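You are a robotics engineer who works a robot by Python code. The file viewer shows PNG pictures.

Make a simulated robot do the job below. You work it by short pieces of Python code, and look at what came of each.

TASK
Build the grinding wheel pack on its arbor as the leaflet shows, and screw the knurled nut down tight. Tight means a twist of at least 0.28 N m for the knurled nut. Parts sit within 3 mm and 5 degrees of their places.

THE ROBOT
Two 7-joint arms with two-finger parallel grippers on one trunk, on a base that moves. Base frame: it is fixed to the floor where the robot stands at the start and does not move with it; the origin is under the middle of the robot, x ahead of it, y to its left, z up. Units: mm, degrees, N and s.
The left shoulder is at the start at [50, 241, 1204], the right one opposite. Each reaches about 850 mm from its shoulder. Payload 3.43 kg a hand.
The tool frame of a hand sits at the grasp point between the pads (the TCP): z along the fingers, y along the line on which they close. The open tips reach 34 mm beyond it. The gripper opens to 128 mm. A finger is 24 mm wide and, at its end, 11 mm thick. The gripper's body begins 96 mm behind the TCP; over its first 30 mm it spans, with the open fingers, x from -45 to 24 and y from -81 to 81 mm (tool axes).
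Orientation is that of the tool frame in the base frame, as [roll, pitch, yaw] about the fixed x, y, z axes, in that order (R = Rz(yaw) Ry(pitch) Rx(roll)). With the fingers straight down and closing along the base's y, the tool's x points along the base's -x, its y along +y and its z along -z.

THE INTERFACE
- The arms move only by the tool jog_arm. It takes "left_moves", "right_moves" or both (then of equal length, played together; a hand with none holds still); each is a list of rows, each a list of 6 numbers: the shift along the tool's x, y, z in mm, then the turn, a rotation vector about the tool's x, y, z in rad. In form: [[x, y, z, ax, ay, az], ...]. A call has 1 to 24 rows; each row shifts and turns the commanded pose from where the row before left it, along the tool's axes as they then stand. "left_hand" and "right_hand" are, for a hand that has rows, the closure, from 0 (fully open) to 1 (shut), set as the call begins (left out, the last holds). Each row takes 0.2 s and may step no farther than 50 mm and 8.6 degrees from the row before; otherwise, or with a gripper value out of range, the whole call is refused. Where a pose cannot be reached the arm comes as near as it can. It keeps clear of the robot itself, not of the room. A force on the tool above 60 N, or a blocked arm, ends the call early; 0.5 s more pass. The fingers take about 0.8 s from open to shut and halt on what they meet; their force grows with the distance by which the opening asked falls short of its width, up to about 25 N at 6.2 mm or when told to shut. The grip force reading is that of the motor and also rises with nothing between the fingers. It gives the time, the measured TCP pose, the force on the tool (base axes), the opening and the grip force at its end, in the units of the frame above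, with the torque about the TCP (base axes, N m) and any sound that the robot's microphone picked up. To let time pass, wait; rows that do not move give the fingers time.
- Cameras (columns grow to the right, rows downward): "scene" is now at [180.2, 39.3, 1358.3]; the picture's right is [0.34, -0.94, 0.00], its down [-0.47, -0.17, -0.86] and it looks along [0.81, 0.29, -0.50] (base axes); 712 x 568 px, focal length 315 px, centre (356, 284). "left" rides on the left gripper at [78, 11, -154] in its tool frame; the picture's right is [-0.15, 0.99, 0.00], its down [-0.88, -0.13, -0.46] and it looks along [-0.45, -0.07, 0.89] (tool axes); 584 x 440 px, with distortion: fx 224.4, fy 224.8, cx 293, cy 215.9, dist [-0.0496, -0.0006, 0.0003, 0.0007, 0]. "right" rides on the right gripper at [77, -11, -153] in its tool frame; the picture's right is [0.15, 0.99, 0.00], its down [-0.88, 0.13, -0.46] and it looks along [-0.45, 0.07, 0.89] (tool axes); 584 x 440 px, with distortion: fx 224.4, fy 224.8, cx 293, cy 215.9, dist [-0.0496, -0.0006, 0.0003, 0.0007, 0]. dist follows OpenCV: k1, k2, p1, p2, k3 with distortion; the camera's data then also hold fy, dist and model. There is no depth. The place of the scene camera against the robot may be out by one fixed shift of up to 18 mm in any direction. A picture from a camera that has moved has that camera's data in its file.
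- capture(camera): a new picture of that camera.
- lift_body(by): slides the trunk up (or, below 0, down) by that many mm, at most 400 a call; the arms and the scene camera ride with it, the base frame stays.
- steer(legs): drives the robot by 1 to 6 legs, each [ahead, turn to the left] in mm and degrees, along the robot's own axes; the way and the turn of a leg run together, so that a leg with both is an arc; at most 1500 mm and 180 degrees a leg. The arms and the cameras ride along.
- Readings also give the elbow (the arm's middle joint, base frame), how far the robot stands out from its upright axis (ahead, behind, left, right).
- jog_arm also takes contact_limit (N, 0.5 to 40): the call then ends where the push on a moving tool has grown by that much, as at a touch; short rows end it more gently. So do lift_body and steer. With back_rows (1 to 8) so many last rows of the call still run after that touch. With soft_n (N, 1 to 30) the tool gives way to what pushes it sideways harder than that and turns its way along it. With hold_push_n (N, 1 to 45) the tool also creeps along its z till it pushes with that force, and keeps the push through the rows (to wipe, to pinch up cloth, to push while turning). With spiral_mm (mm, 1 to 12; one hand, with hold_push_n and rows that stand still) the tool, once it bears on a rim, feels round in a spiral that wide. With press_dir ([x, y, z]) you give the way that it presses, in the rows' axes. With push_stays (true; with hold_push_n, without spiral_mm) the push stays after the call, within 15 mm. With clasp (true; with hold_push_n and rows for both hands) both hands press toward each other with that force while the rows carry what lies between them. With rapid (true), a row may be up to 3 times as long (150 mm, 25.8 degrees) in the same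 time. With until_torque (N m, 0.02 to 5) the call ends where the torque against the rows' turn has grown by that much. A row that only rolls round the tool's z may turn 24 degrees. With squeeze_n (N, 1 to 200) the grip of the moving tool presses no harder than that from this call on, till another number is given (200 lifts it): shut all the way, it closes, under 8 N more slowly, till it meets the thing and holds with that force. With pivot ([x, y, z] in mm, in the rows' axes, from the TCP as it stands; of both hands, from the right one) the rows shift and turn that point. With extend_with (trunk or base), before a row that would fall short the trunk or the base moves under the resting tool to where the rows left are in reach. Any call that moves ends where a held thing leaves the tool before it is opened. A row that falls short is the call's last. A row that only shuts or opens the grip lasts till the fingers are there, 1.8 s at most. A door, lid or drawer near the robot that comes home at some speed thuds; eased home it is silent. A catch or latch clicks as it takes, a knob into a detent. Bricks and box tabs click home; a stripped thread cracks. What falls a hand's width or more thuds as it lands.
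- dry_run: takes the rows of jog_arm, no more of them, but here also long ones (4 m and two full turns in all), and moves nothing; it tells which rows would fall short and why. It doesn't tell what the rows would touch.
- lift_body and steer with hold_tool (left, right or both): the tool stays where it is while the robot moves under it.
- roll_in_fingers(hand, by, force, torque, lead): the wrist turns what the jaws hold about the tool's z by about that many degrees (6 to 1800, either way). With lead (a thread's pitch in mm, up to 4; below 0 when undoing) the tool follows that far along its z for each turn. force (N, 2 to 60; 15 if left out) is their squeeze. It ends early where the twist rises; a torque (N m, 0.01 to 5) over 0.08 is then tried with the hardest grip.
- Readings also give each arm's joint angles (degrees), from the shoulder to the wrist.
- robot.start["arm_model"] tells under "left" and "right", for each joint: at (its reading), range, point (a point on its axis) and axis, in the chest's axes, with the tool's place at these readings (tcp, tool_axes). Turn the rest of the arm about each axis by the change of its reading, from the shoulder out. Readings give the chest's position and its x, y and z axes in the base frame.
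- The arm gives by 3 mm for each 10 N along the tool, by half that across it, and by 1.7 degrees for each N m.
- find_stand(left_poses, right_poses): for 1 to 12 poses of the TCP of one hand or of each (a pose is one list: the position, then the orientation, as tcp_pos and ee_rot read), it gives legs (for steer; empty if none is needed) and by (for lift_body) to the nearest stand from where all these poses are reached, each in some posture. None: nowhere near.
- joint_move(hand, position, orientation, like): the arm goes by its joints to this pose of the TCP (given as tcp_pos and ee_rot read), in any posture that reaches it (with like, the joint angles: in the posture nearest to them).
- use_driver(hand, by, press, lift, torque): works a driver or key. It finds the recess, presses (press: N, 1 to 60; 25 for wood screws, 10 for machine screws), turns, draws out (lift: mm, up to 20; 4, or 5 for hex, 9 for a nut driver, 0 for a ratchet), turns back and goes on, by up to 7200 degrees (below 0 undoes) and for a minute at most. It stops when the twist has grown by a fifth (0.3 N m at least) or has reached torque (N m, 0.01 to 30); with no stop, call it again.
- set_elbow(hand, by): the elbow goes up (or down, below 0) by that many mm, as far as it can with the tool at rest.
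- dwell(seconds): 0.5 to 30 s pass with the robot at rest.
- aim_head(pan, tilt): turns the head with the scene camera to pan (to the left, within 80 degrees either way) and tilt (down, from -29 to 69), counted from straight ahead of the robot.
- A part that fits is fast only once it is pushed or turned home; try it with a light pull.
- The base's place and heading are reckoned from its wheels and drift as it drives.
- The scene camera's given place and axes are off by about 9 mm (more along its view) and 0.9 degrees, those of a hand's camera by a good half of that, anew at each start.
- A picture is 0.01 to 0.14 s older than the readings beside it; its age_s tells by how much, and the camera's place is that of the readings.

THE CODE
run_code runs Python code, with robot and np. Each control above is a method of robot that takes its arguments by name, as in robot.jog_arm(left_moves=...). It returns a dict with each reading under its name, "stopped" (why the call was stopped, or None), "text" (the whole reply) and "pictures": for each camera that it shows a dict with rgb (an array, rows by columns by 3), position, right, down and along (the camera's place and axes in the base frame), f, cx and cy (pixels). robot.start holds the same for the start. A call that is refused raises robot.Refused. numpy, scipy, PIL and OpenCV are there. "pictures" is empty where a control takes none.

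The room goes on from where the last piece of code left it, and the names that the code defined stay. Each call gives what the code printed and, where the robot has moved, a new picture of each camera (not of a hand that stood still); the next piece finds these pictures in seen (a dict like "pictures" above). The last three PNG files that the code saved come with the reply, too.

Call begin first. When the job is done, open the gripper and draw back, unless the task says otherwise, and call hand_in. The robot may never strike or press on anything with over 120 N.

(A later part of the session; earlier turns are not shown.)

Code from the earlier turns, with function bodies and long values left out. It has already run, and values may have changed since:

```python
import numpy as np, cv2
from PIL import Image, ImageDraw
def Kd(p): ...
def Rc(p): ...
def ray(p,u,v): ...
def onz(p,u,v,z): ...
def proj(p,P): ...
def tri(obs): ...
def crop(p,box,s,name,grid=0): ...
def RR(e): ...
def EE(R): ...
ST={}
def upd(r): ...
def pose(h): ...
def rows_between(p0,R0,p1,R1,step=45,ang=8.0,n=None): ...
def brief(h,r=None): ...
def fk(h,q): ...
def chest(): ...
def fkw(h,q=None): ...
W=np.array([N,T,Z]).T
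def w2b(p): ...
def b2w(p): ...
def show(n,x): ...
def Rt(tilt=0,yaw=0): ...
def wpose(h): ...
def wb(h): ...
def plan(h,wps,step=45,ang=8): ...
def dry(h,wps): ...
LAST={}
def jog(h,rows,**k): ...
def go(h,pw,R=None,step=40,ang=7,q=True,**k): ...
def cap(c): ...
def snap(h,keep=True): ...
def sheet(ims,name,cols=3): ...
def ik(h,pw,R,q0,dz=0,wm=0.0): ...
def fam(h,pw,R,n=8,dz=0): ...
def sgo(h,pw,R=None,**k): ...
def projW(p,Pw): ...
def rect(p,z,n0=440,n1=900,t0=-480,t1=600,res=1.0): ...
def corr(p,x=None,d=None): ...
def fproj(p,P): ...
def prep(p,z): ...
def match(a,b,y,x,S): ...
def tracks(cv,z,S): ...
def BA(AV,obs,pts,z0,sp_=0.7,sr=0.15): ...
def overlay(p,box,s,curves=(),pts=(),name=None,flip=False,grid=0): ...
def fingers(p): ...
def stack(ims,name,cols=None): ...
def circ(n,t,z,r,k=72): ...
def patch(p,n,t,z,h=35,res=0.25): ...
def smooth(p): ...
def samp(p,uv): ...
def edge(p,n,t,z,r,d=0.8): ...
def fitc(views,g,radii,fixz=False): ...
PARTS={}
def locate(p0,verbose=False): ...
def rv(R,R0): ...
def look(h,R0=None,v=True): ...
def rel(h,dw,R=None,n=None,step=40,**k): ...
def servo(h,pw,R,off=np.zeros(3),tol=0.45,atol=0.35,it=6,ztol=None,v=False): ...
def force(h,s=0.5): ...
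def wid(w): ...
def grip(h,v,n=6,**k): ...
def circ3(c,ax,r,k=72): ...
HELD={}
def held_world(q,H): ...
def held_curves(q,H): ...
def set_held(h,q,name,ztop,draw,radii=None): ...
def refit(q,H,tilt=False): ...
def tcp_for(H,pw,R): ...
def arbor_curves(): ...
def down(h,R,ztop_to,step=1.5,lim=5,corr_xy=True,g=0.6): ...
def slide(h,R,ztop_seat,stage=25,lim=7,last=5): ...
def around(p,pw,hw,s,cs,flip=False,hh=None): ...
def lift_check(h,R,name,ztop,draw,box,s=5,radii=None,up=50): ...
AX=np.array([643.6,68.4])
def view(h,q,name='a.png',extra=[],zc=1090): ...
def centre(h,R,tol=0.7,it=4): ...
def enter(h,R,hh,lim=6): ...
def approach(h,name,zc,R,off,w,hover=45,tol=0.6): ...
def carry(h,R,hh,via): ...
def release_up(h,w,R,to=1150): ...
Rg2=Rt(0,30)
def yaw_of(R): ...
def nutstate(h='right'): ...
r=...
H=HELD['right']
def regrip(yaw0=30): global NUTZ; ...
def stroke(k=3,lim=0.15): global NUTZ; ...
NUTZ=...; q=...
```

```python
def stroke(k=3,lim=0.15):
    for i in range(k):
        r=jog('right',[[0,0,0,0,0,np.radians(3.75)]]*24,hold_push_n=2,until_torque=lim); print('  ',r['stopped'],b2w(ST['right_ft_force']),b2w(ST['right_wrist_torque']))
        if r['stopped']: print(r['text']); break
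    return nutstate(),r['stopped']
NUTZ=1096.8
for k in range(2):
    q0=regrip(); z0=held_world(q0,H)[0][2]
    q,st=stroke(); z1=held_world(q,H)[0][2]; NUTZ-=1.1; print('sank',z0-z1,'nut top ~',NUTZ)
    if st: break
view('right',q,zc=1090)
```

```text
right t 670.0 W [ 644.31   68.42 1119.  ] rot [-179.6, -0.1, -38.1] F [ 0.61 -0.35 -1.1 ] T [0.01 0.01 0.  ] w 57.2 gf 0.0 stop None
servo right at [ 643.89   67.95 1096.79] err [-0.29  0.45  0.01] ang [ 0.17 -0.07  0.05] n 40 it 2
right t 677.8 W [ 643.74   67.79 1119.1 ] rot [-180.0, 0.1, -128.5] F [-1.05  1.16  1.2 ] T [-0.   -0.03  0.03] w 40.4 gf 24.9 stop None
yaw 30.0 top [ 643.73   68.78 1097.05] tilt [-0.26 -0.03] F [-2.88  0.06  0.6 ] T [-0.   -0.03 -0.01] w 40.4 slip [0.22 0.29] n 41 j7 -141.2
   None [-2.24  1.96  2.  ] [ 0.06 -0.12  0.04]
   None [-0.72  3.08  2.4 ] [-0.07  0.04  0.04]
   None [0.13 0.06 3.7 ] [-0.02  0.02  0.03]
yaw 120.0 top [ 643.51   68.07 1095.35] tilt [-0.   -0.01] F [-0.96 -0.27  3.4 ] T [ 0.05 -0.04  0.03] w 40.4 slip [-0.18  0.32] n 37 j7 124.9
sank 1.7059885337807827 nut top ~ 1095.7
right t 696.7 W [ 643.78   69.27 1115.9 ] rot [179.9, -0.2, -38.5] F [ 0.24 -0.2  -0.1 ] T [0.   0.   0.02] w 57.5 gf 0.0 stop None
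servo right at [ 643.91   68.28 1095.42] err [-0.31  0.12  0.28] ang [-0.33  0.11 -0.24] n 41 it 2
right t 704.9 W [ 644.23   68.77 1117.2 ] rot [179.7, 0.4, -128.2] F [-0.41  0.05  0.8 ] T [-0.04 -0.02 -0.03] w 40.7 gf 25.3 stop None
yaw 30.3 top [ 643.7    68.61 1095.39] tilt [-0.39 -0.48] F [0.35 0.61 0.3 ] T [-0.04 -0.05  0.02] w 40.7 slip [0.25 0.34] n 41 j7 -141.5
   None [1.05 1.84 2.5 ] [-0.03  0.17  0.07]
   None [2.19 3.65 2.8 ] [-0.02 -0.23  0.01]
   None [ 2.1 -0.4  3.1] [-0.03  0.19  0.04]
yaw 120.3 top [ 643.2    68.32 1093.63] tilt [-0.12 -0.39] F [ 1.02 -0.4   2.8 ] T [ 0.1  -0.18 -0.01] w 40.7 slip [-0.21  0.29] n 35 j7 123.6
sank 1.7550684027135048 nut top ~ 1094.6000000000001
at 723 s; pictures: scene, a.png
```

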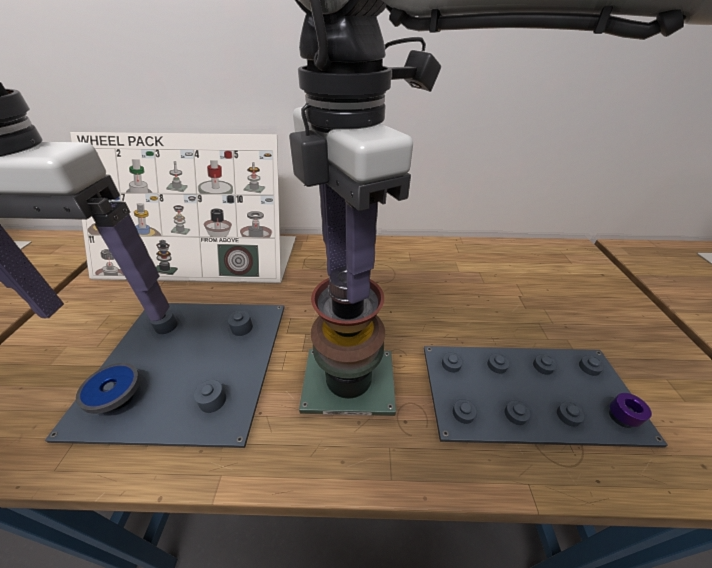

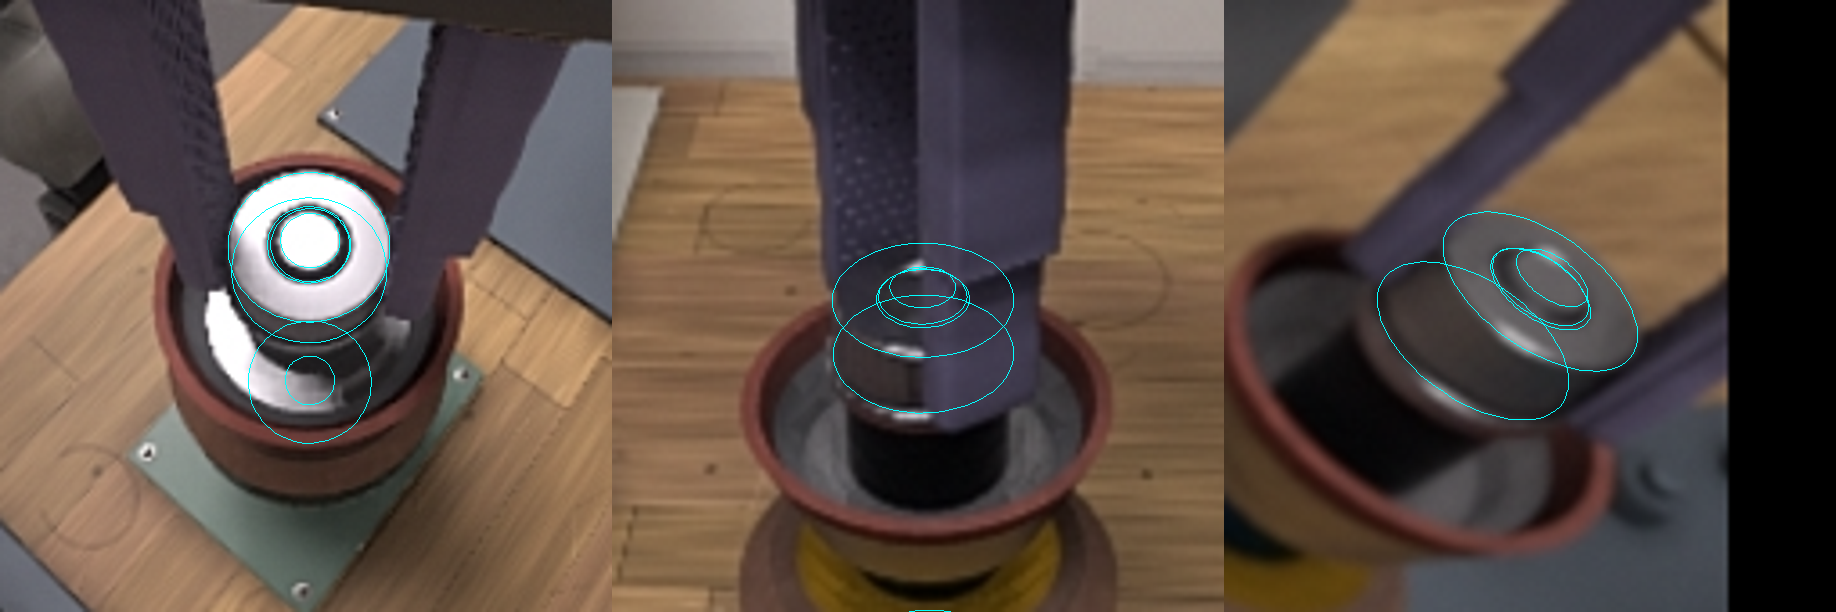

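```python
NUTZ=1094.9
q0=regrip()
for i in range(5):
    r=jog('right',[[0,0,0,0,0,np.radians(2.25)]]*24,hold_push_n=2,until_torque=0.15); print('  ',r['stopped'],yaw_of(pose('right')[1]),b2w(ST['right_ft_force']),b2w(ST['right_wrist_torque']))
    if r['stopped']: print(r['text']); break
q=nutstate(); view('right',q,zc=1090)
```

```text
right t 724.8 W [ 642.92   68.43 1115.4 ] rot [-179.7, 0.1, -38.1] F [ 0.47 -0.72  0.5 ] T [ 0.01 -0.    0.01] w 57.6 gf 0.1 stop None
servo right at [ 643.64   68.52 1095.35] err [-0.04 -0.12 -0.45] ang [ 0.08  0.29 -0.22] n 37 it 2
right t 732.7 W [ 643.01   67.86 1117.1 ] rot [-179.8, 0.4, -128.3] F [ 1.2  0.6 -0.6] T [0.03 0.06 0.02] w 40.4 gf 24.7 stop None
yaw 30.2 top [ 643.54   68.74 1095.29] tilt [-0.59 -0.04] F [-0.49  0.94 -0.3 ] T [-0.07 -0.13 -0.02] w 40.4 slip [0.17 0.18] n 40 j7 -140.9
   stopped in row 13 (right hand): the torque grew by the amount asked; the commanded pose is now the measured one 5.198254685812147 [0.45 0.04 0.8 ] [-0.13 -0.07 -0.14]
clock: 736.7
left_tcp_pos: [439.2, 539.0, 1101.1]
left_ee_rot: [179.8, -0.1, -158.6]
left_ft_force: [0.4, -0.2, 0.4]
left_wrist_torque: [0.0, 0.01, 0.01]
left_grip_width: 112.3
left_finger_force: 0.1
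left_joint angles: [128.4, 50.9, -116.7, 100.0, 113.4, -90.7, 42.2]
left_elbow: [153.8, 626.1, 1326.1]
right_tcp_pos: [573.2, 299.1, 1117.0]
right_ee_rot: [-179.8, 0.5, -153.3]
right_ft_force: [0.4, 0.2, 0.8]
right_wrist_torque: [-0.1, -0.11, -0.14]
right_grip_width: 40.4
right_finger_force: 24.8
right_joint angles: [104.1, 6.4, -82.2, 72.2, -79.7, 103.0, -115.9]
right_elbow: [555.4, 6.6, 1280.7]
right joints allow a turn about the tool's z of: [310.0, -50.0]
trunk travel left (down, up): [-375.0, 26.0]
robot x, y, heading: [132.6, 109.9, 23.0]
stands out: [525.0, 280.0, 542.0, 319.0]
chest position: [134.5, 107.6, 1204.1]
chest axes: [[0.9219, 0.3874, 0.0], [-0.3874, 0.9219, 0.0], [0.0, 0.0, 1.0]]
head pan, tilt: [0.1, 40.0]
stopped in row 13 (right hand): the torque grew by the amount asked; the commanded pose is now the measured one
yaw 5.3 top [ 643.55   68.74 1095.04] tilt [-0.7   0.21] F [ 0.37  0.39 -0.9 ] T [-0.   -0.06 -0.03] w 40.4 slip [0.24 0.07] n 52 j7 -116.1
at 739 s; pictures: scene, right, a.png
```

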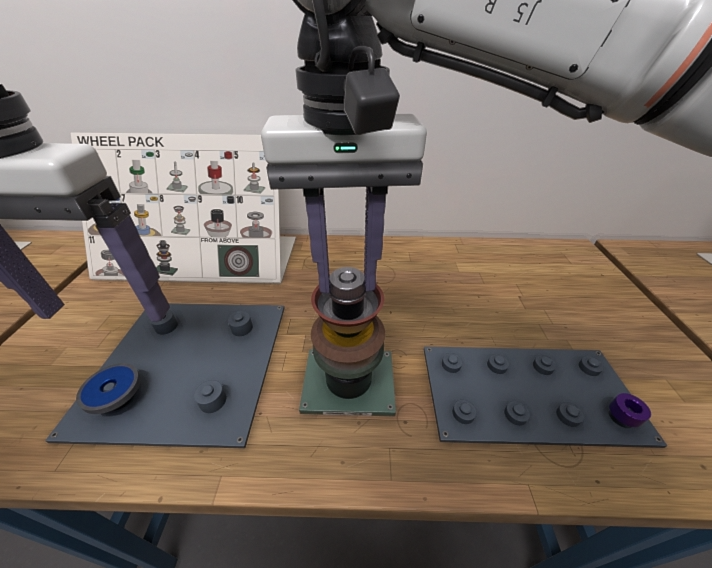

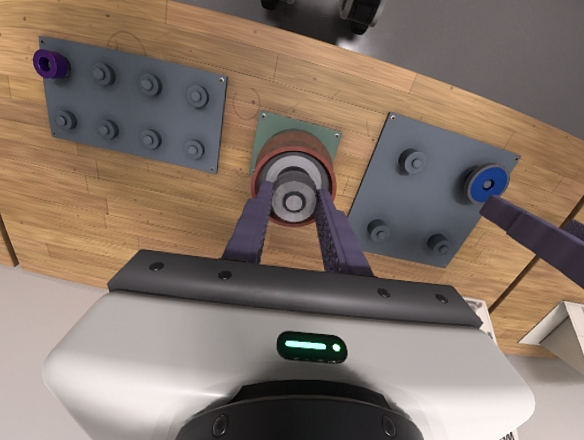

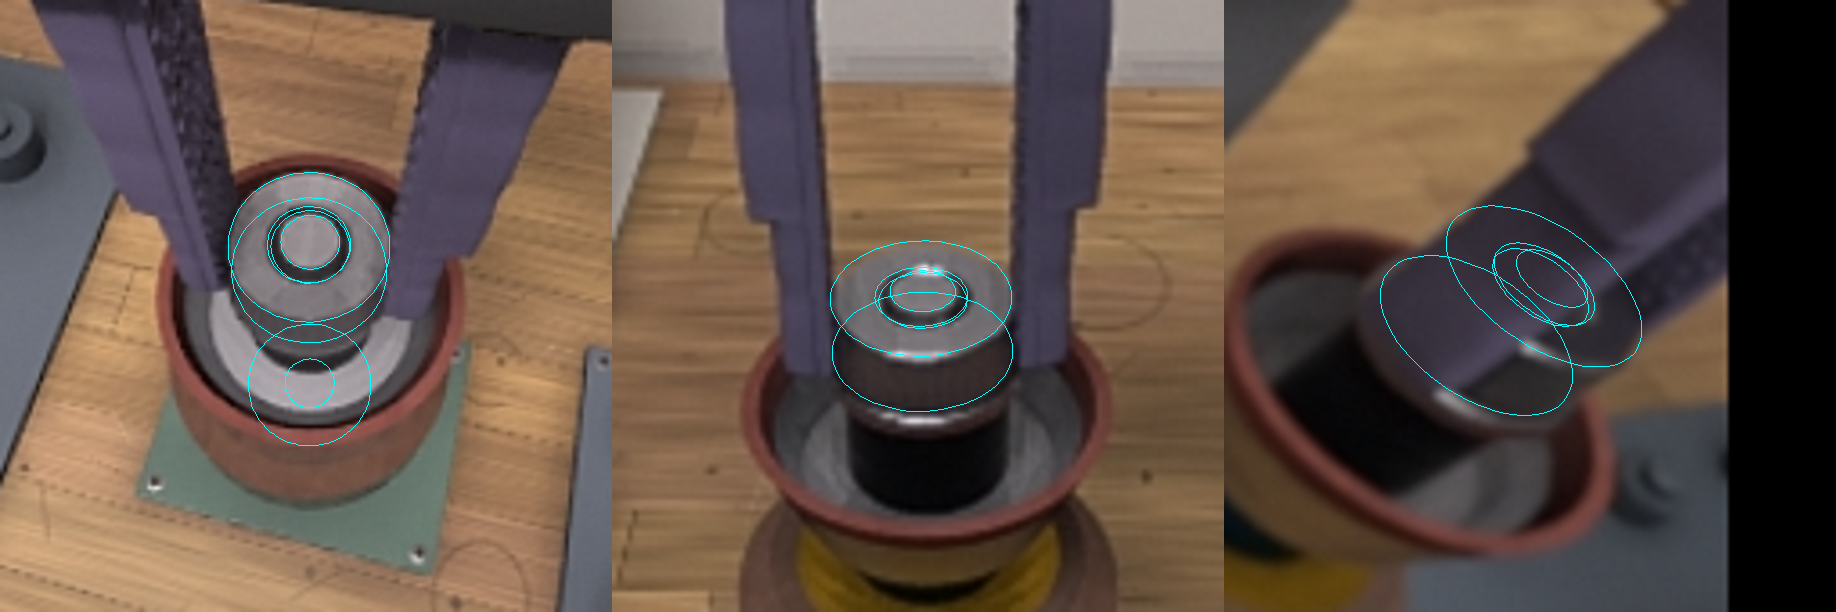

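```python
def tq(n=2):
    v=[]
    for i in range(n):
        upd(robot.dwell(seconds=0.5)); v.append(np.r_[b2w(ST['right_wrist_torque']),b2w(ST['right_ft_force'])])
    return np.mean(v,0)
print('start',yaw_of(pose('right')[1]),tq())
for i in range(14):
    r=jog('right',[[0,0,0,0,0,np.radians(0.5)]]*2); t_=b2w(ST['right_wrist_torque']); v=tq()
    print(i,'yaw %.1f'%yaw_of(pose('right')[1]),'end',t_[2],'rest',v,r['stopped'],[l for l in r['text'].split('\n') if 'sound' in l or 'heard' in l])
    if max(v[2],t_[2])>0.3 or r['stopped']: break
```

```text
start 5.297382015427773 [ 0.   -0.03  0.   -0.42  0.16  0.4 ]
0 yaw 4.7 end 0.15 rest [ 0.   -0.01  0.07  0.25 -0.31 -0.3 ] None []
1 yaw 3.8 end 0.09 rest [-0.02 -0.03  0.08 -0.05  0.02  0.15] None []
2 yaw 2.7 end 0.2 rest [ 0.06  0.02  0.06  0.07 -0.08 -0.45] None []
3 yaw 1.5 end 0.17 rest [ 0.   -0.03  0.1  -0.3   0.06  0.5 ] None []
4 yaw 0.4 end 0.06 rest [ 0.01 -0.01  0.08 -0.87  0.39 -0.3 ] None []
5 yaw -0.2 end 0.2 rest [ 0.02  0.03  0.06 -0.45  0.77 -0.8 ] None []
6 yaw -1.2 end 0.13 rest [-0.    0.03  0.05 -0.32  0.56  0.15] None []
7 yaw -2.2 end 0.15 rest [ 0.04  0.03  0.1  -1.18 -0.13 -0.45] None []
8 yaw -3.3 end 0.17 rest [-0.05  0.02  0.07 -1.4   2.32 -0.05] None []
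9 yaw -4.3 end 0.1 rest [ 0.01 -0.02  0.04  0.83 -0.49  2.2 ] None []
10 yaw -5.4 end 0.21 rest [-0.04 -0.    0.05 -0.34  0.24  0.15] None []
11 yaw -6.3 end 0.2 rest [-0.01  0.08  0.08 -2.62 -0.52 -0.6 ] None []
12 yaw -7.4 end 0.18 rest [-0.02 -0.01  0.11 -1.14 -0.3   1.2 ] None []
13 yaw -8.4 end 0.23 rest [ 0.01  0.02  0.07  0.28 -0.11  0.4 ] None []
at 763 s; pictures: scene, right
```

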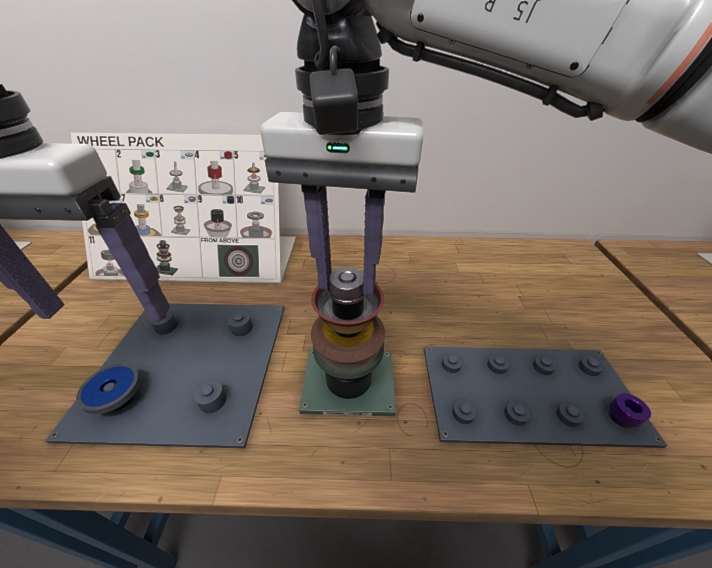

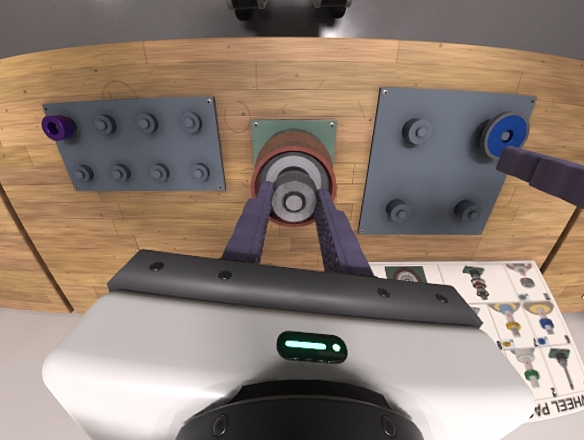

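```python
y0=yaw_of(pose('right')[1]); print(tq())
r=jog('right',[[0,0,0,0,0,np.radians(2.5)]]*20,until_torque=0.36)
print(r['stopped'],'turned',y0-yaw_of(pose('right')[1]),b2w(ST['right_wrist_torque']),b2w(ST['right_ft_force']),ST['clock']); print([l for l in r['text'].split('\n') if not l.startswith(('left','right_','chest','head','stands','robot','trunk'))])
q=nutstate()
```

```text
[-0.02 -0.02  0.04 -0.97  0.   -0.45]
None turned 49.69563667465857 [-0.03  0.02  0.25] [0.71 2.62 0.7 ] 768.5
['clock: 768.5', "right joints allow a turn about the tool's z of: [230.0, -120.0]"]
yaw -58.3 top [ 644.17   68.74 1094.64] tilt [-0.58  0.4 ] F [1.16 2.66 0.1 ] T [0.05 0.14 0.19] w 39.3 slip [ 0.36 -0.36] n 28 j7 -52.8
at 769 s; pictures: scene, right
```

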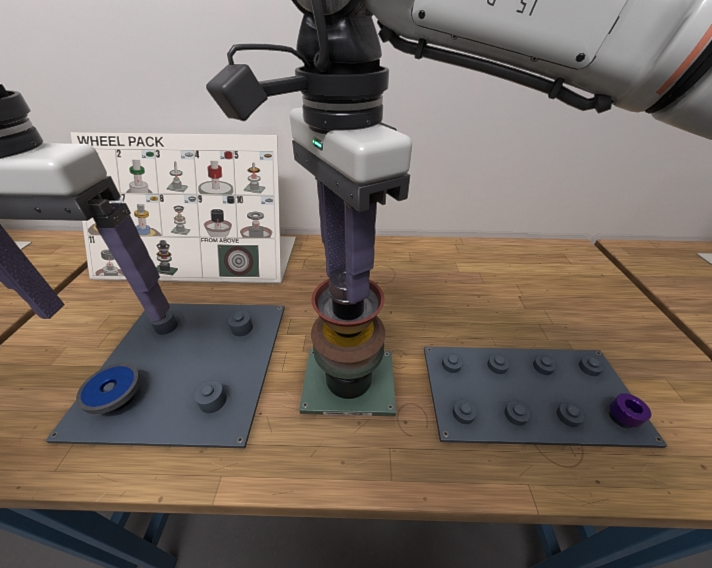

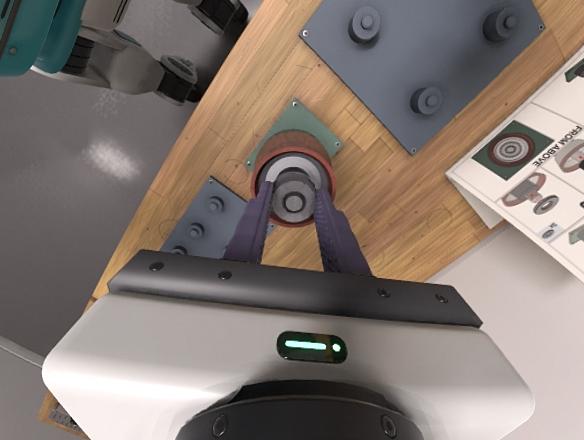

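```python
def extra(r): return [l for l in r['text'].split('\n') if not l.startswith(('left','right','chest','head','stands','robot','trunk','clock'))]
for i in range(6):
    r=jog('right',[[0,0,0,0,0,np.radians(2.5)]]*3,until_torque=0.45)
    print(r['stopped'],'yaw %.1f'%yaw_of(pose('right')[1]),b2w(ST['right_wrist_torque']),b2w(ST['right_ft_force']),ST['right_grip_width'],ST['right_finger_force'],ST['clock'],extra(r))
    if r['stopped'] or b2w(ST['right_wrist_torque'])[2]>0.4: break
q=nutstate()
```

```text
None yaw -65.2 [-0.04  0.04  0.33] [0.91 2.86 1.3 ] 39.3 21.6 770.6 []
None yaw -72.7 [-0.02 -0.07  0.33] [0.74 3.25 0.2 ] 39.3 22.3 771.5 []
None yaw -80.2 [ 0.03 -0.03  0.38] [0.34 2.23 0.1 ] 39.3 22.2 772.5 []
None yaw -87.7 [-0.    0.02  0.32] [3.24 2.49 0.2 ] 39.3 22.3 773.4 []
None yaw -95.2 [0.03 0.01 0.37] [ 2.    0.72 -0.2 ] 39.3 21.7 774.2 []
None yaw -102.5 [-0.   -0.01  0.39] [1.08 3.01 1.  ] 39.3 22.6 775.0 []
yaw -103.3 top [ 644.43   69.03 1094.82] tilt [-0.1   0.55] F [0.74 3.79 0.2 ] T [-0.05 -0.13  0.18] w 39.3 slip [-0.3  -0.06] n 28 j7 -8.8
at 776 s; pictures: scene, right
```

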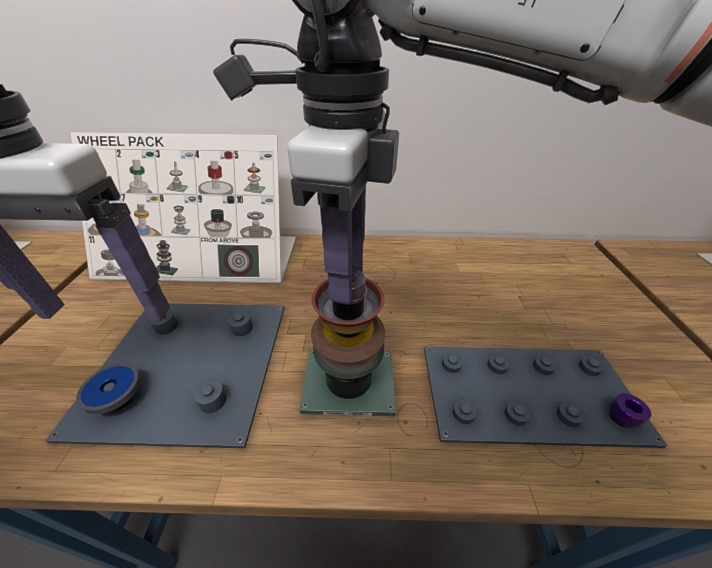

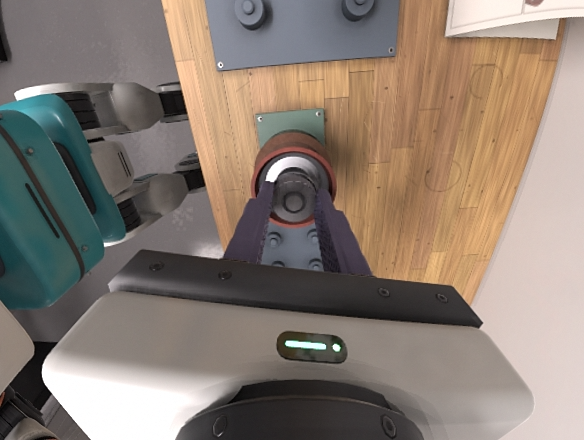

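```python
NUTZ=1094.4
grip('right',wid(57),n=4)
y=yaw_of(pose('right')[1]); back=(0-y)%360; n=int(np.ceil(back/15)); jog('right',[[0,0,0,0,0,-np.radians(back/n)]]*n)
q=servo('right',[*AX,NUTZ],Rt(0,0),H['top'],tol=0.4,ztol=0.6,atol=0.25,it=6)
def avg(cam,n=8):
    ps=[cap(cam) for i in range(n)]; p=dict(ps[0]); p['cam']=cam; p['rgb']=np.mean([x['rgb'] for x in ps],0).round().astype('u1'); p['f32']=np.mean([x['rgb'] for x in ps],0).astype('f4')
    if cam!='scene': p['tcp'],p['R']=pose(cam); p['w']=ST[cam+'_grip_width']
    return locate(p)
A1,B1=avg('right'),avg('scene')
r=upd(robot.roll_in_fingers(hand='right',by=90,force=25,torque=0.4,lead=1.5)); print(r['text'])
```

```text
right t 777.1 W [ 643.08   69.12 1116.7 ] rot [179.6, 0.1, 98.2] F [-0.1   1.11 -0.4 ] T [-0.01 -0.02  0.01] w 57.2 gf 0.0 stop None
servo right at [ 643.71   68.8  1094.13] err [-0.11 -0.4   0.27] ang [-0.24 -0.02  0.08] n 63 it 3
clock: 793.7
left_tcp_pos: [439.2, 539.0, 1101.1]
left_ee_rot: [179.8, -0.1, -158.6]
left_ft_force: [-0.1, -0.8, -0.1]
left_mean force: [0.19, -0.28, -0.1]
left_wrist_torque: [-0.01, 0.04, -0.04]
left_grip_width: 112.3
left_finger_force: 0.1
left_joint angles: [128.4, 50.9, -116.7, 100.0, 113.4, -90.7, 42.2]
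left_elbow: [153.8, 626.1, 1326.1]
right_tcp_pos: [573.2, 298.3, 1116.6]
right_ee_rot: [179.9, 0.0, -174.7]
right_ft_force: [-0.4, -0.4, 0.0]
right_mean force: [-0.12, -0.05, 0.05]
right_wrist_torque: [-0.01, 0.04, -0.02]
right_grip_width: 61.2
right_finger_force: 0.0
right_joint angles: [103.6, 6.3, -81.7, 72.0, -79.9, 103.3, -94.6]
right_elbow: [554.6, 10.2, 1279.8]
trunk travel left (down, up): [-375.0, 26.0]
robot x, y, heading: [132.6, 109.9, 23.0]
stands out: [527.0, 280.0, 542.0, 319.0]
chest position: [134.6, 107.6, 1204.1]
chest axes: [[0.9219, 0.3874, 0.0], [-0.3874, 0.9219, 0.0], [0.0, 0.0, 1.0]]
head pan, tilt: [0.1, 40.0]
fingers rolled: 1.0
strokes: 2
stopped: the twist at the wrist rose to the torque asked for
at 794 s; pictures: scene, right
```

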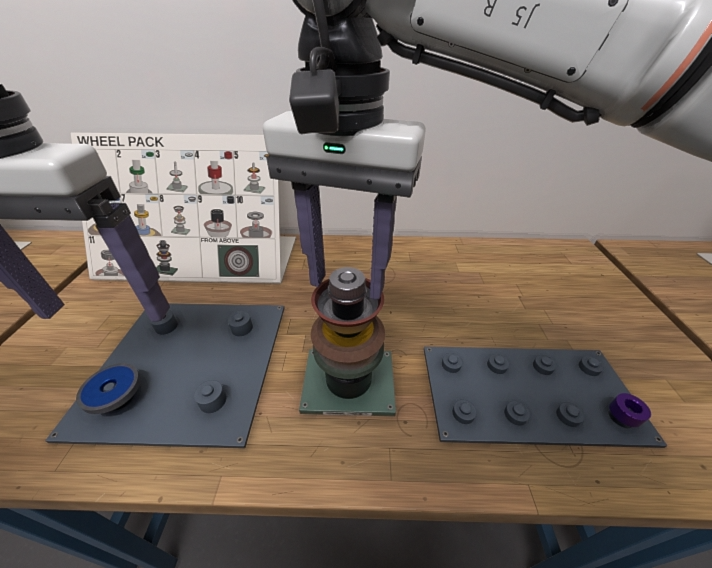

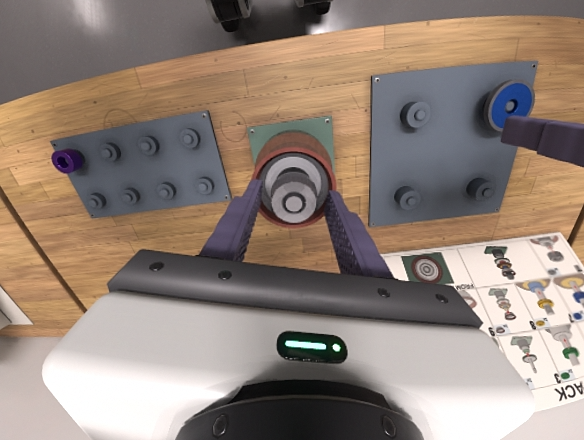

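```python
q=servo('right',[*AX,NUTZ],Rt(0,0),H['top'],tol=0.4,ztol=0.6,atol=0.25,it=4,v=False)
A2,B2=avg('right'),avg('scene')
def side(p,z0=1079.5,z1=1094,r=20.7,a0=100,a1=260):
    aa,zz=np.meshgrid(np.radians(np.arange(a0,a1,0.2)),np.arange(z1,z0,-0.1))
    P=np.stack([AX[0]+r*np.cos(aa.ravel()),AX[1]+r*np.sin(aa.ravel()),zz.ravel()],1)@W.T; uv=fproj(p,P).astype('f4')
    return cv2.remap(p['f32'].mean(2),uv[:,0].reshape(aa.shape),uv[:,1].reshape(aa.shape),cv2.INTER_CUBIC)
def topp(p):
    pp=dict(p);pp['rgb']=p['f32'].mean(2); return patch(pp,*AX,1094.6,h=24,res=0.12)
def hp(a,s,g): return np.clip(128+g*(a-cv2.GaussianBlur(a,(0,0),s)),0,255).astype('u1')
stack([Image.fromarray(hp(side(p),14,14)) for p in (A1,A2,B1,B2)],'a.png',1)
stack([Image.fromarray(hp(topp(p),14,14)) for p in (A1,A2,B1,B2)],'b.png',4)
```

```text
servo right at [ 644.37   67.41 1094.38] err [-0.77  0.99  0.02] ang [-0.    0.05  0.18] n 61 it 4
at 799 s; pictures: scene, right, a.png, b.png
```

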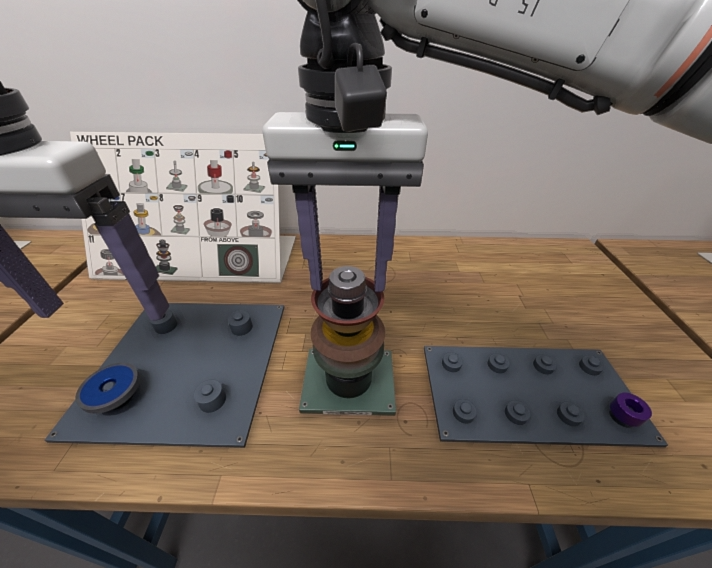

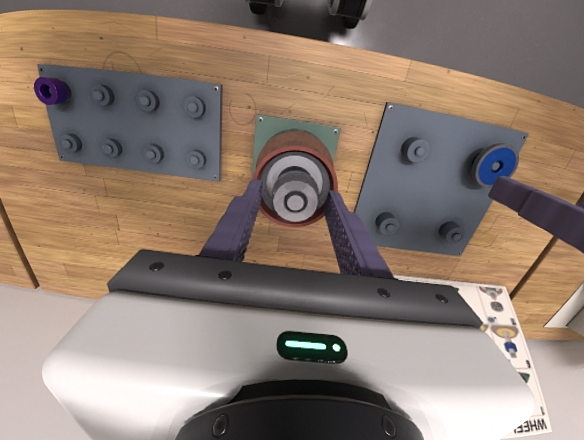

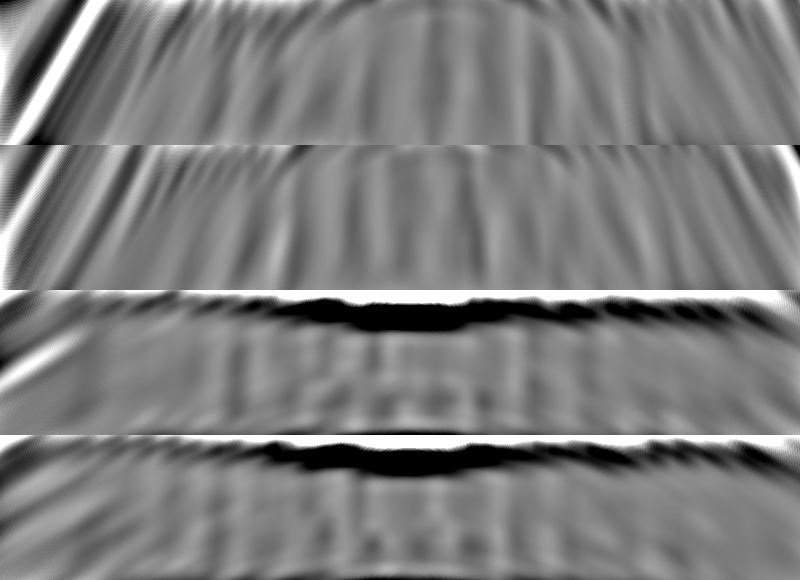

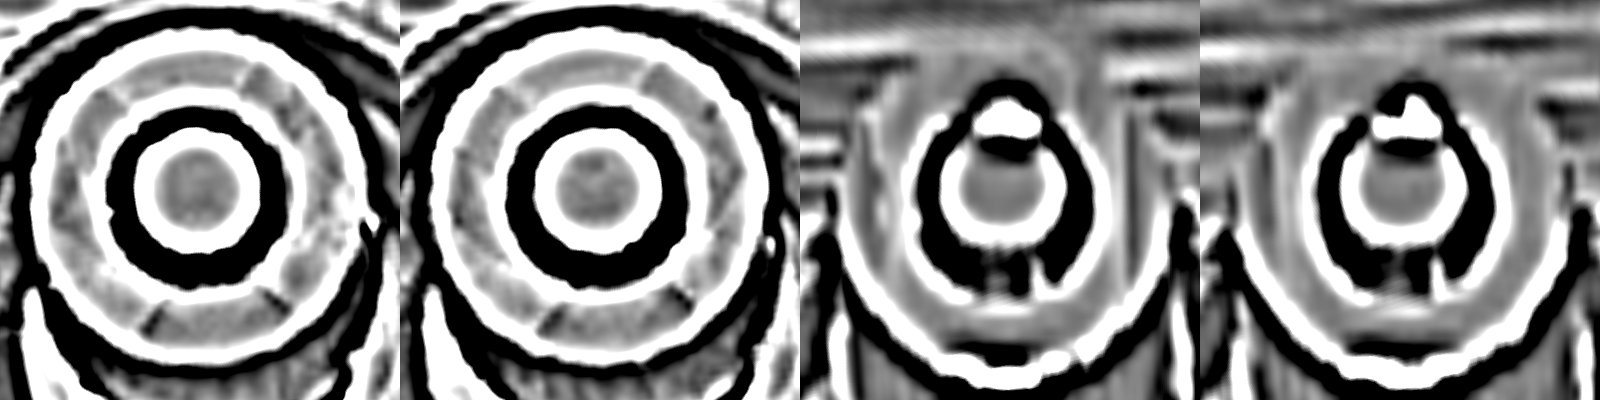

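```python
q=servo('right',[*AX,NUTZ],Rt(0,0),H['top'],tol=0.5,ztol=0.6,atol=0.3,it=4)
grip('right',1.0,n=6); print('zero',tq())
for i in range(4):
    r=jog('right',[[0,0,0,0,0,np.radians(1.5)]]*3)
    t_=b2w(ST['right_wrist_torque'])
    print(r['stopped'],'yaw %.1f'%yaw_of(pose('right')[1]),t_,b2w(ST['right_ft_force']),ST['right_grip_width'],ST['right_finger_force'],ST['clock'],extra(r))
    if r['stopped'] or t_[2]>0.48: break
grip('right',wid(64),n=5)
```

```text
servo right at [ 643.14   68.63 1094.33] err [ 0.46 -0.23  0.07] ang [0.01 0.07 0.14] n 60 it 1
right t 801.9 W [ 643.19   68.86 1116.6 ] rot [-179.9, 0.2, -158.7] F [ 0.04  0.09 -1.  ] T [-0.01 -0.06  0.01] w 40.3 gf 24.7 stop None
zero [ 0.08  0.01  0.04 -0.33  0.4   0.4 ]
None yaw -3.6 [0.06 0.03 0.33] [-2.66  1.69 -0.1 ] 40.7 24.9 803.8 []
None yaw -8.5 [0.   0.01 0.26] [ 0.19  2.94 -0.1 ] 40.3 25.4 804.7 []
None yaw -13.0 [-0.04 -0.    0.14] [-1.11  2.91  0.  ] 40.2 25.0 805.5 []
None yaw -17.9 [0.   0.01 0.08] [-0.09  3.04  1.1 ] 39.4 22.7 806.4 []
right t 808.0 W [ 642.42   67.98 1115.3 ] rot [179.8, 0.2, -176.4] F [0.46 0.36 0.2 ] T [ 0.04 -0.01 -0.04] w 64.0 gf 0.1 stop None
at 808 s; pictures: scene, right
```

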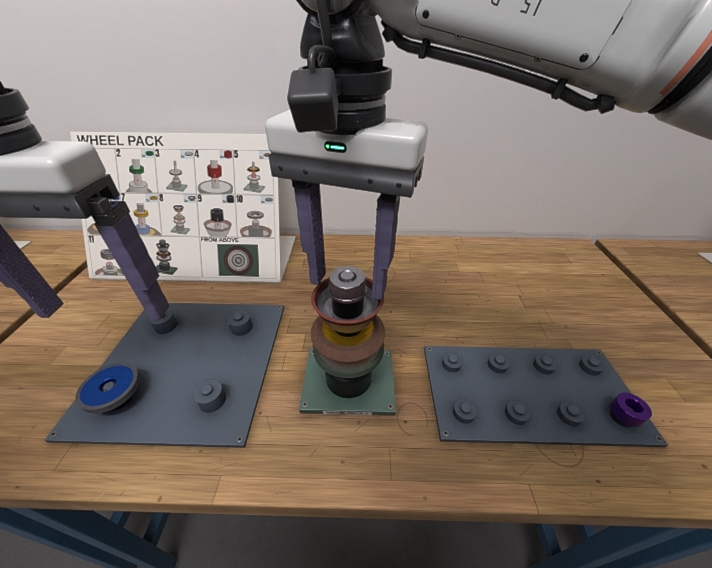

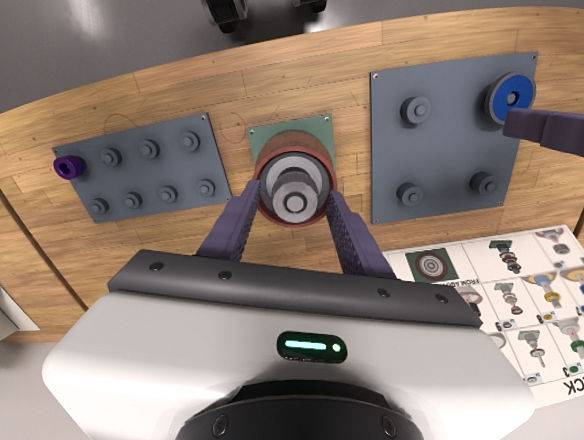

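```python
grip('right',1.0,n=7); print('zero',tq(),ST['right_grip_width'])
for i in range(6):
    r=jog('right',[[0,0,0,0,0,np.radians(1.5)]]*3)
    t_=b2w(ST['right_wrist_torque'])
    print(r['stopped'],'yaw %.1f'%yaw_of(pose('right')[1]),t_,b2w(ST['right_ft_force']),ST['right_grip_width'],ST['right_finger_force'],ST['clock'],extra(r))
    if r['stopped'] or t_[2]>0.46: break
print('rest',tq(1))
```

```text
right t 810.2 W [ 643.38   68.25 1116.3 ] rot [179.8, 0.4, -176.4] F [-0.54  3.01 -0.1 ] T [ 0.19 -0.   -0.06] w 39.3 gf 24.6 stop None
zero [ 0.17  0.08 -0.03  0.76  2.6   0.25] 39.3
None yaw -21.2 [-0.04 -0.02  0.43] [ 0.09  3.51 -0.6 ] 39.3 24.4 812.1 []
None yaw -26.0 [-0.03 -0.02  0.42] [1.02 3.14 0.1 ] 39.3 24.8 812.9 []
None yaw -30.4 [-0.03 -0.01  0.41] [-1.46  2.29 -0.1 ] 39.3 24.9 813.8 []
None yaw -34.7 [ 0.06 -0.04  0.45] [0.8  3.12 0.2 ] 39.3 25.0 814.7 []
None yaw -39.2 [ 0.03 -0.08  0.51] [ 0.36  3.08 -0.6 ] 39.3 25.2 815.5 []
rest [-0.03 -0.12  0.26  0.61  3.2  -0.2 ]
at 816 s; pictures: scene, right
```

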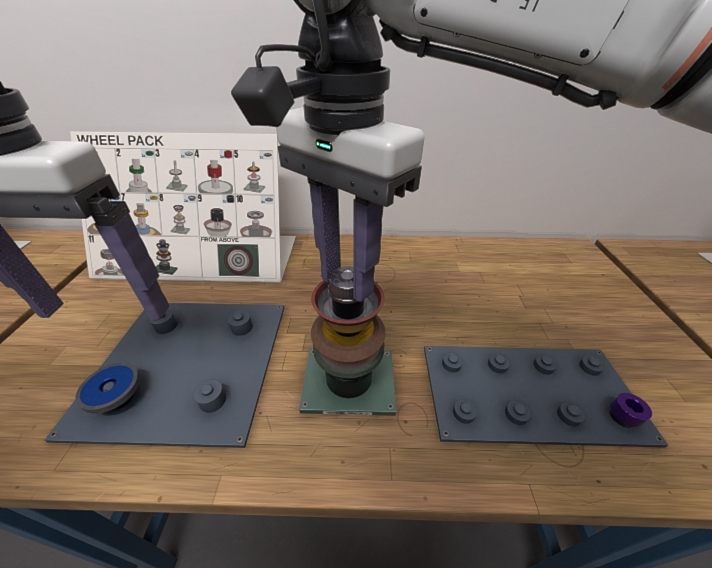

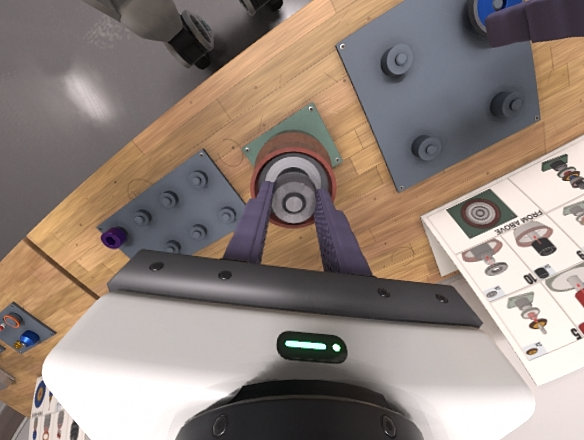

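```python
Rn=pose('right')[1]
release_up('right',70,Rn,1175)
go('right',[600,-110,1175],Rt(10,10),hand=0.0)
Rv=Rt(60,55); pv=np.array([*AX,1040])-b2w(Rv@np.array([45,0,150.]))
d=dry('right',[(pv,Rv)]); print(pv,d)
if 'every row' in d: go('right',pv,Rv,step=20,ang=5)
fq=look('right'); sq=locate(snap('scene',False))
cs=[circ(*AX,z,r) for z,r in [(955.7,25),(965.7,50),(975.7,50),(1001,50),(1010.7,34),(1025.7,20),(1033.7,33),(1063.7,45),(1073.7,23),(1078.7,23),(1094.7,20.5)]]
stack([around(fq,[*AX,1015],55,5,[],True,90),around(fq,[*AX,1015],55,5,cs,True,90),around(sq,[*AX,1015],55,5,[],False,90)],'a.png')
for k,g in [('pur',PARTS['pur'])]: print(k,fitc([sq],g[:3],g[3:],True),g)
```

```text
right t 817.5 W [ 642.46   69.47 1117.3 ] rot [179.8, 0.2, 161.2] F [ 0.15 -0.17  0.6 ] T [ 0.01 -0.    0.  ] w 70.2 gf 0.1 stop None
right t 819.6 W [ 642.1    69.08 1173.  ] rot [179.8, 0.2, 161.3] F [ 0.45 -0.5  -0.9 ] T [-0.05 -0.01 -0.01] w 70.2 gf 0.1 stop None
right t 821.7 W [ 600.97 -112.27 1175.4 ] rot [179.9, 9.9, -148.7] F [-0.61 -0.73  1.  ] T [-0.03  0.01 -0.02] w 128.3 gf 0.1 stop None
[ 582.    -19.58 1153.97] every row is in reach
right t 824.8 W [ 580.05  -18.58 1154.5 ] rot [180.0, 60.1, -103.6] F [-1.08  1.07  0.2 ] T [ 0.01 -0.01 -0.02] w 128.3 gf 0.2 stop None
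  look right n 17 true [ 580.72  -18.25 1155.02] read [ 580.05  -18.58 1154.5 ] 
pur [ 590.84 -324.17  920.49   19.72   10.2 ] [ 590.84 -323.93  919.32   19.84   10.51]
at 826 s; pictures: scene, right, a.png
```

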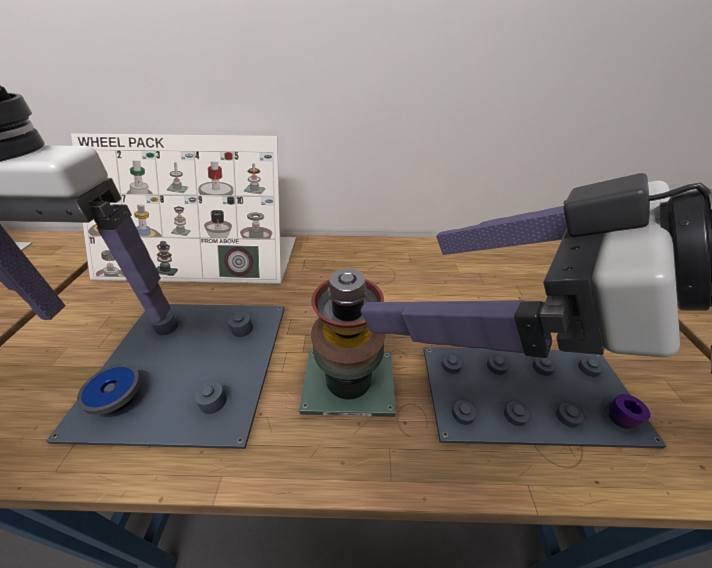

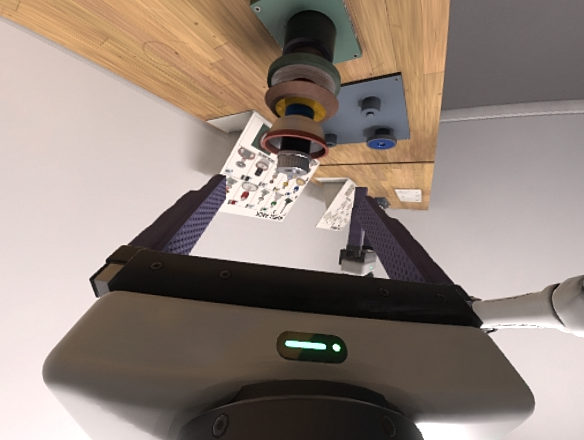

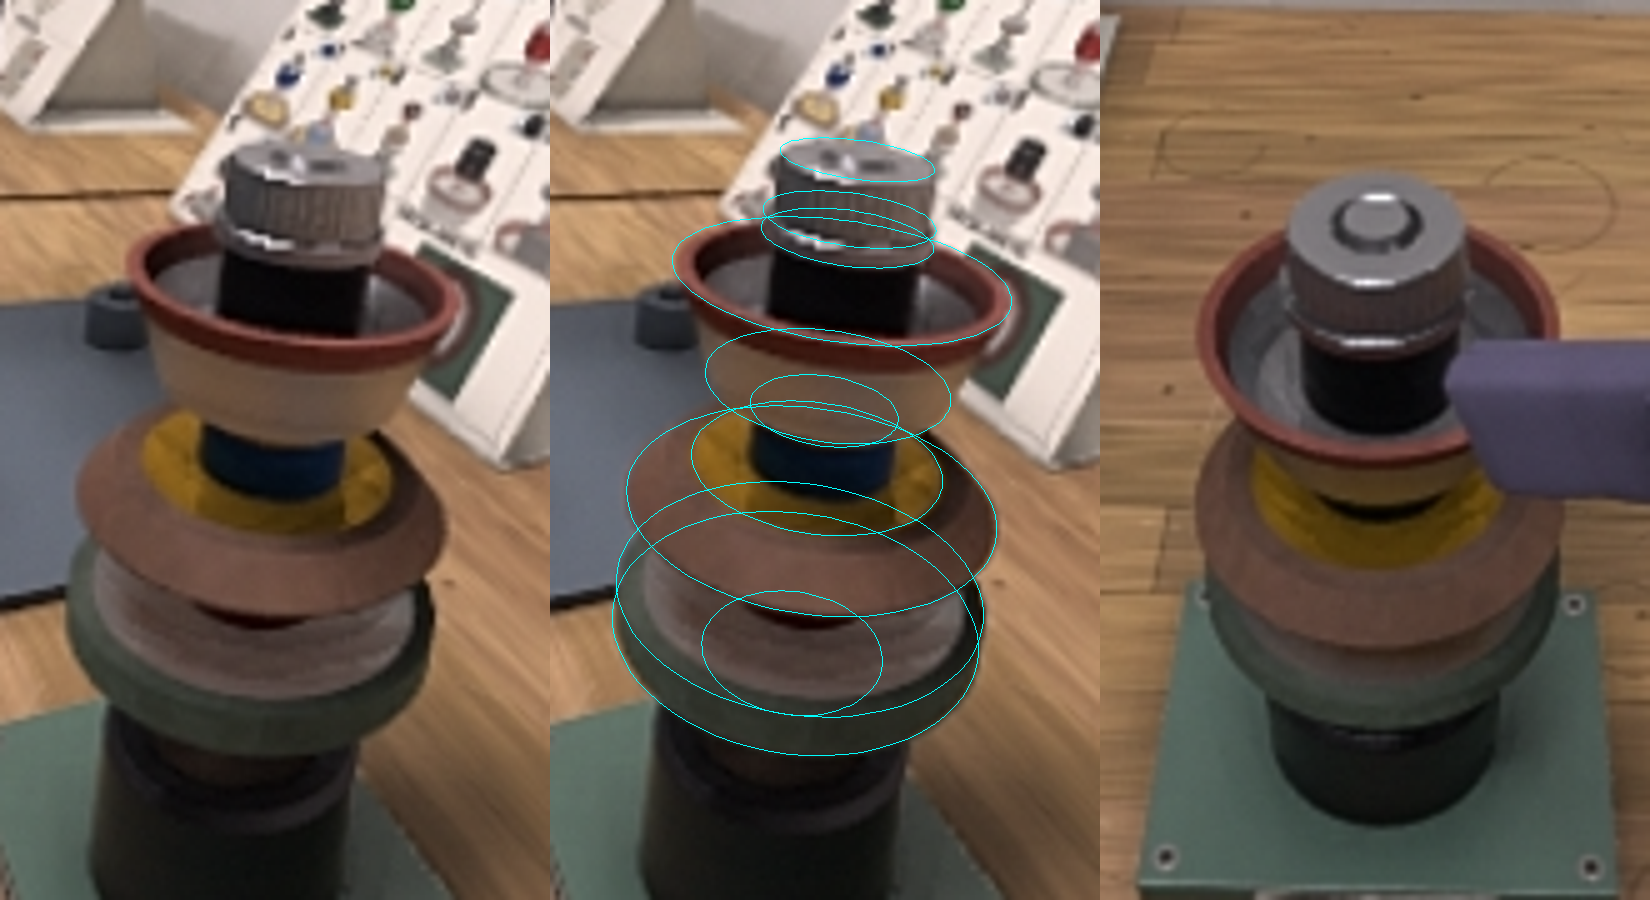

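```python
sgo('right',[570,-150,1200],Rt(25,20)); sgo('right',[570,-260,1180],Rt(10,0))
sgo('left',[580,400,1170],Rt(5,0),hand=0.0)
upd(robot.dwell(seconds=2)); wb('left'); wb('right')
sq=locate(snap('scene',False)); around(sq,[*AX,1010],70,5,[],False,90).save('a.png')
```

```text
right t 828.0 W [ 573.44 -149.14 1201.6 ] rot [-179.8, 25.1, -138.5] F [ 0.17 -0.39 -0.2 ] T [ 0.03 -0.01 -0.05] w 128.3 gf 0.0 stop None
right t 829.3 W [ 565.61 -259.88 1177.  ] rot [179.9, 9.6, -158.4] F [-0.36  0.46  0.3 ] T [-0.03 -0.02  0.  ] w 128.3 gf 0.0 stop None
left t 830.3 W [ 581.05  398.15 1170.  ] rot [179.9, 5.0, -158.6] F [ 0.47 -0.18  0.1 ] T [-0.02  0.05  0.  ] w 127.8 gf 0.1 stop None
left t 832.3 W [ 581.48  398.41 1170.1 ] rot [179.9, 5.1, -158.6] F [0.15 0.37 0.3 ] T [ 0.01 -0.04  0.  ] w 127.8 gf 0.0 stop None
right t 832.3 W [ 565.7  -259.38 1177.2 ] rot [-180.0, 9.8, -158.3] F [-0.33 -0.84 -0.3 ] T [ 0.01  0.04 -0.01] w 128.3 gf 0.1 stop None
at 833 s; pictures: scene, right, left, a.png
```

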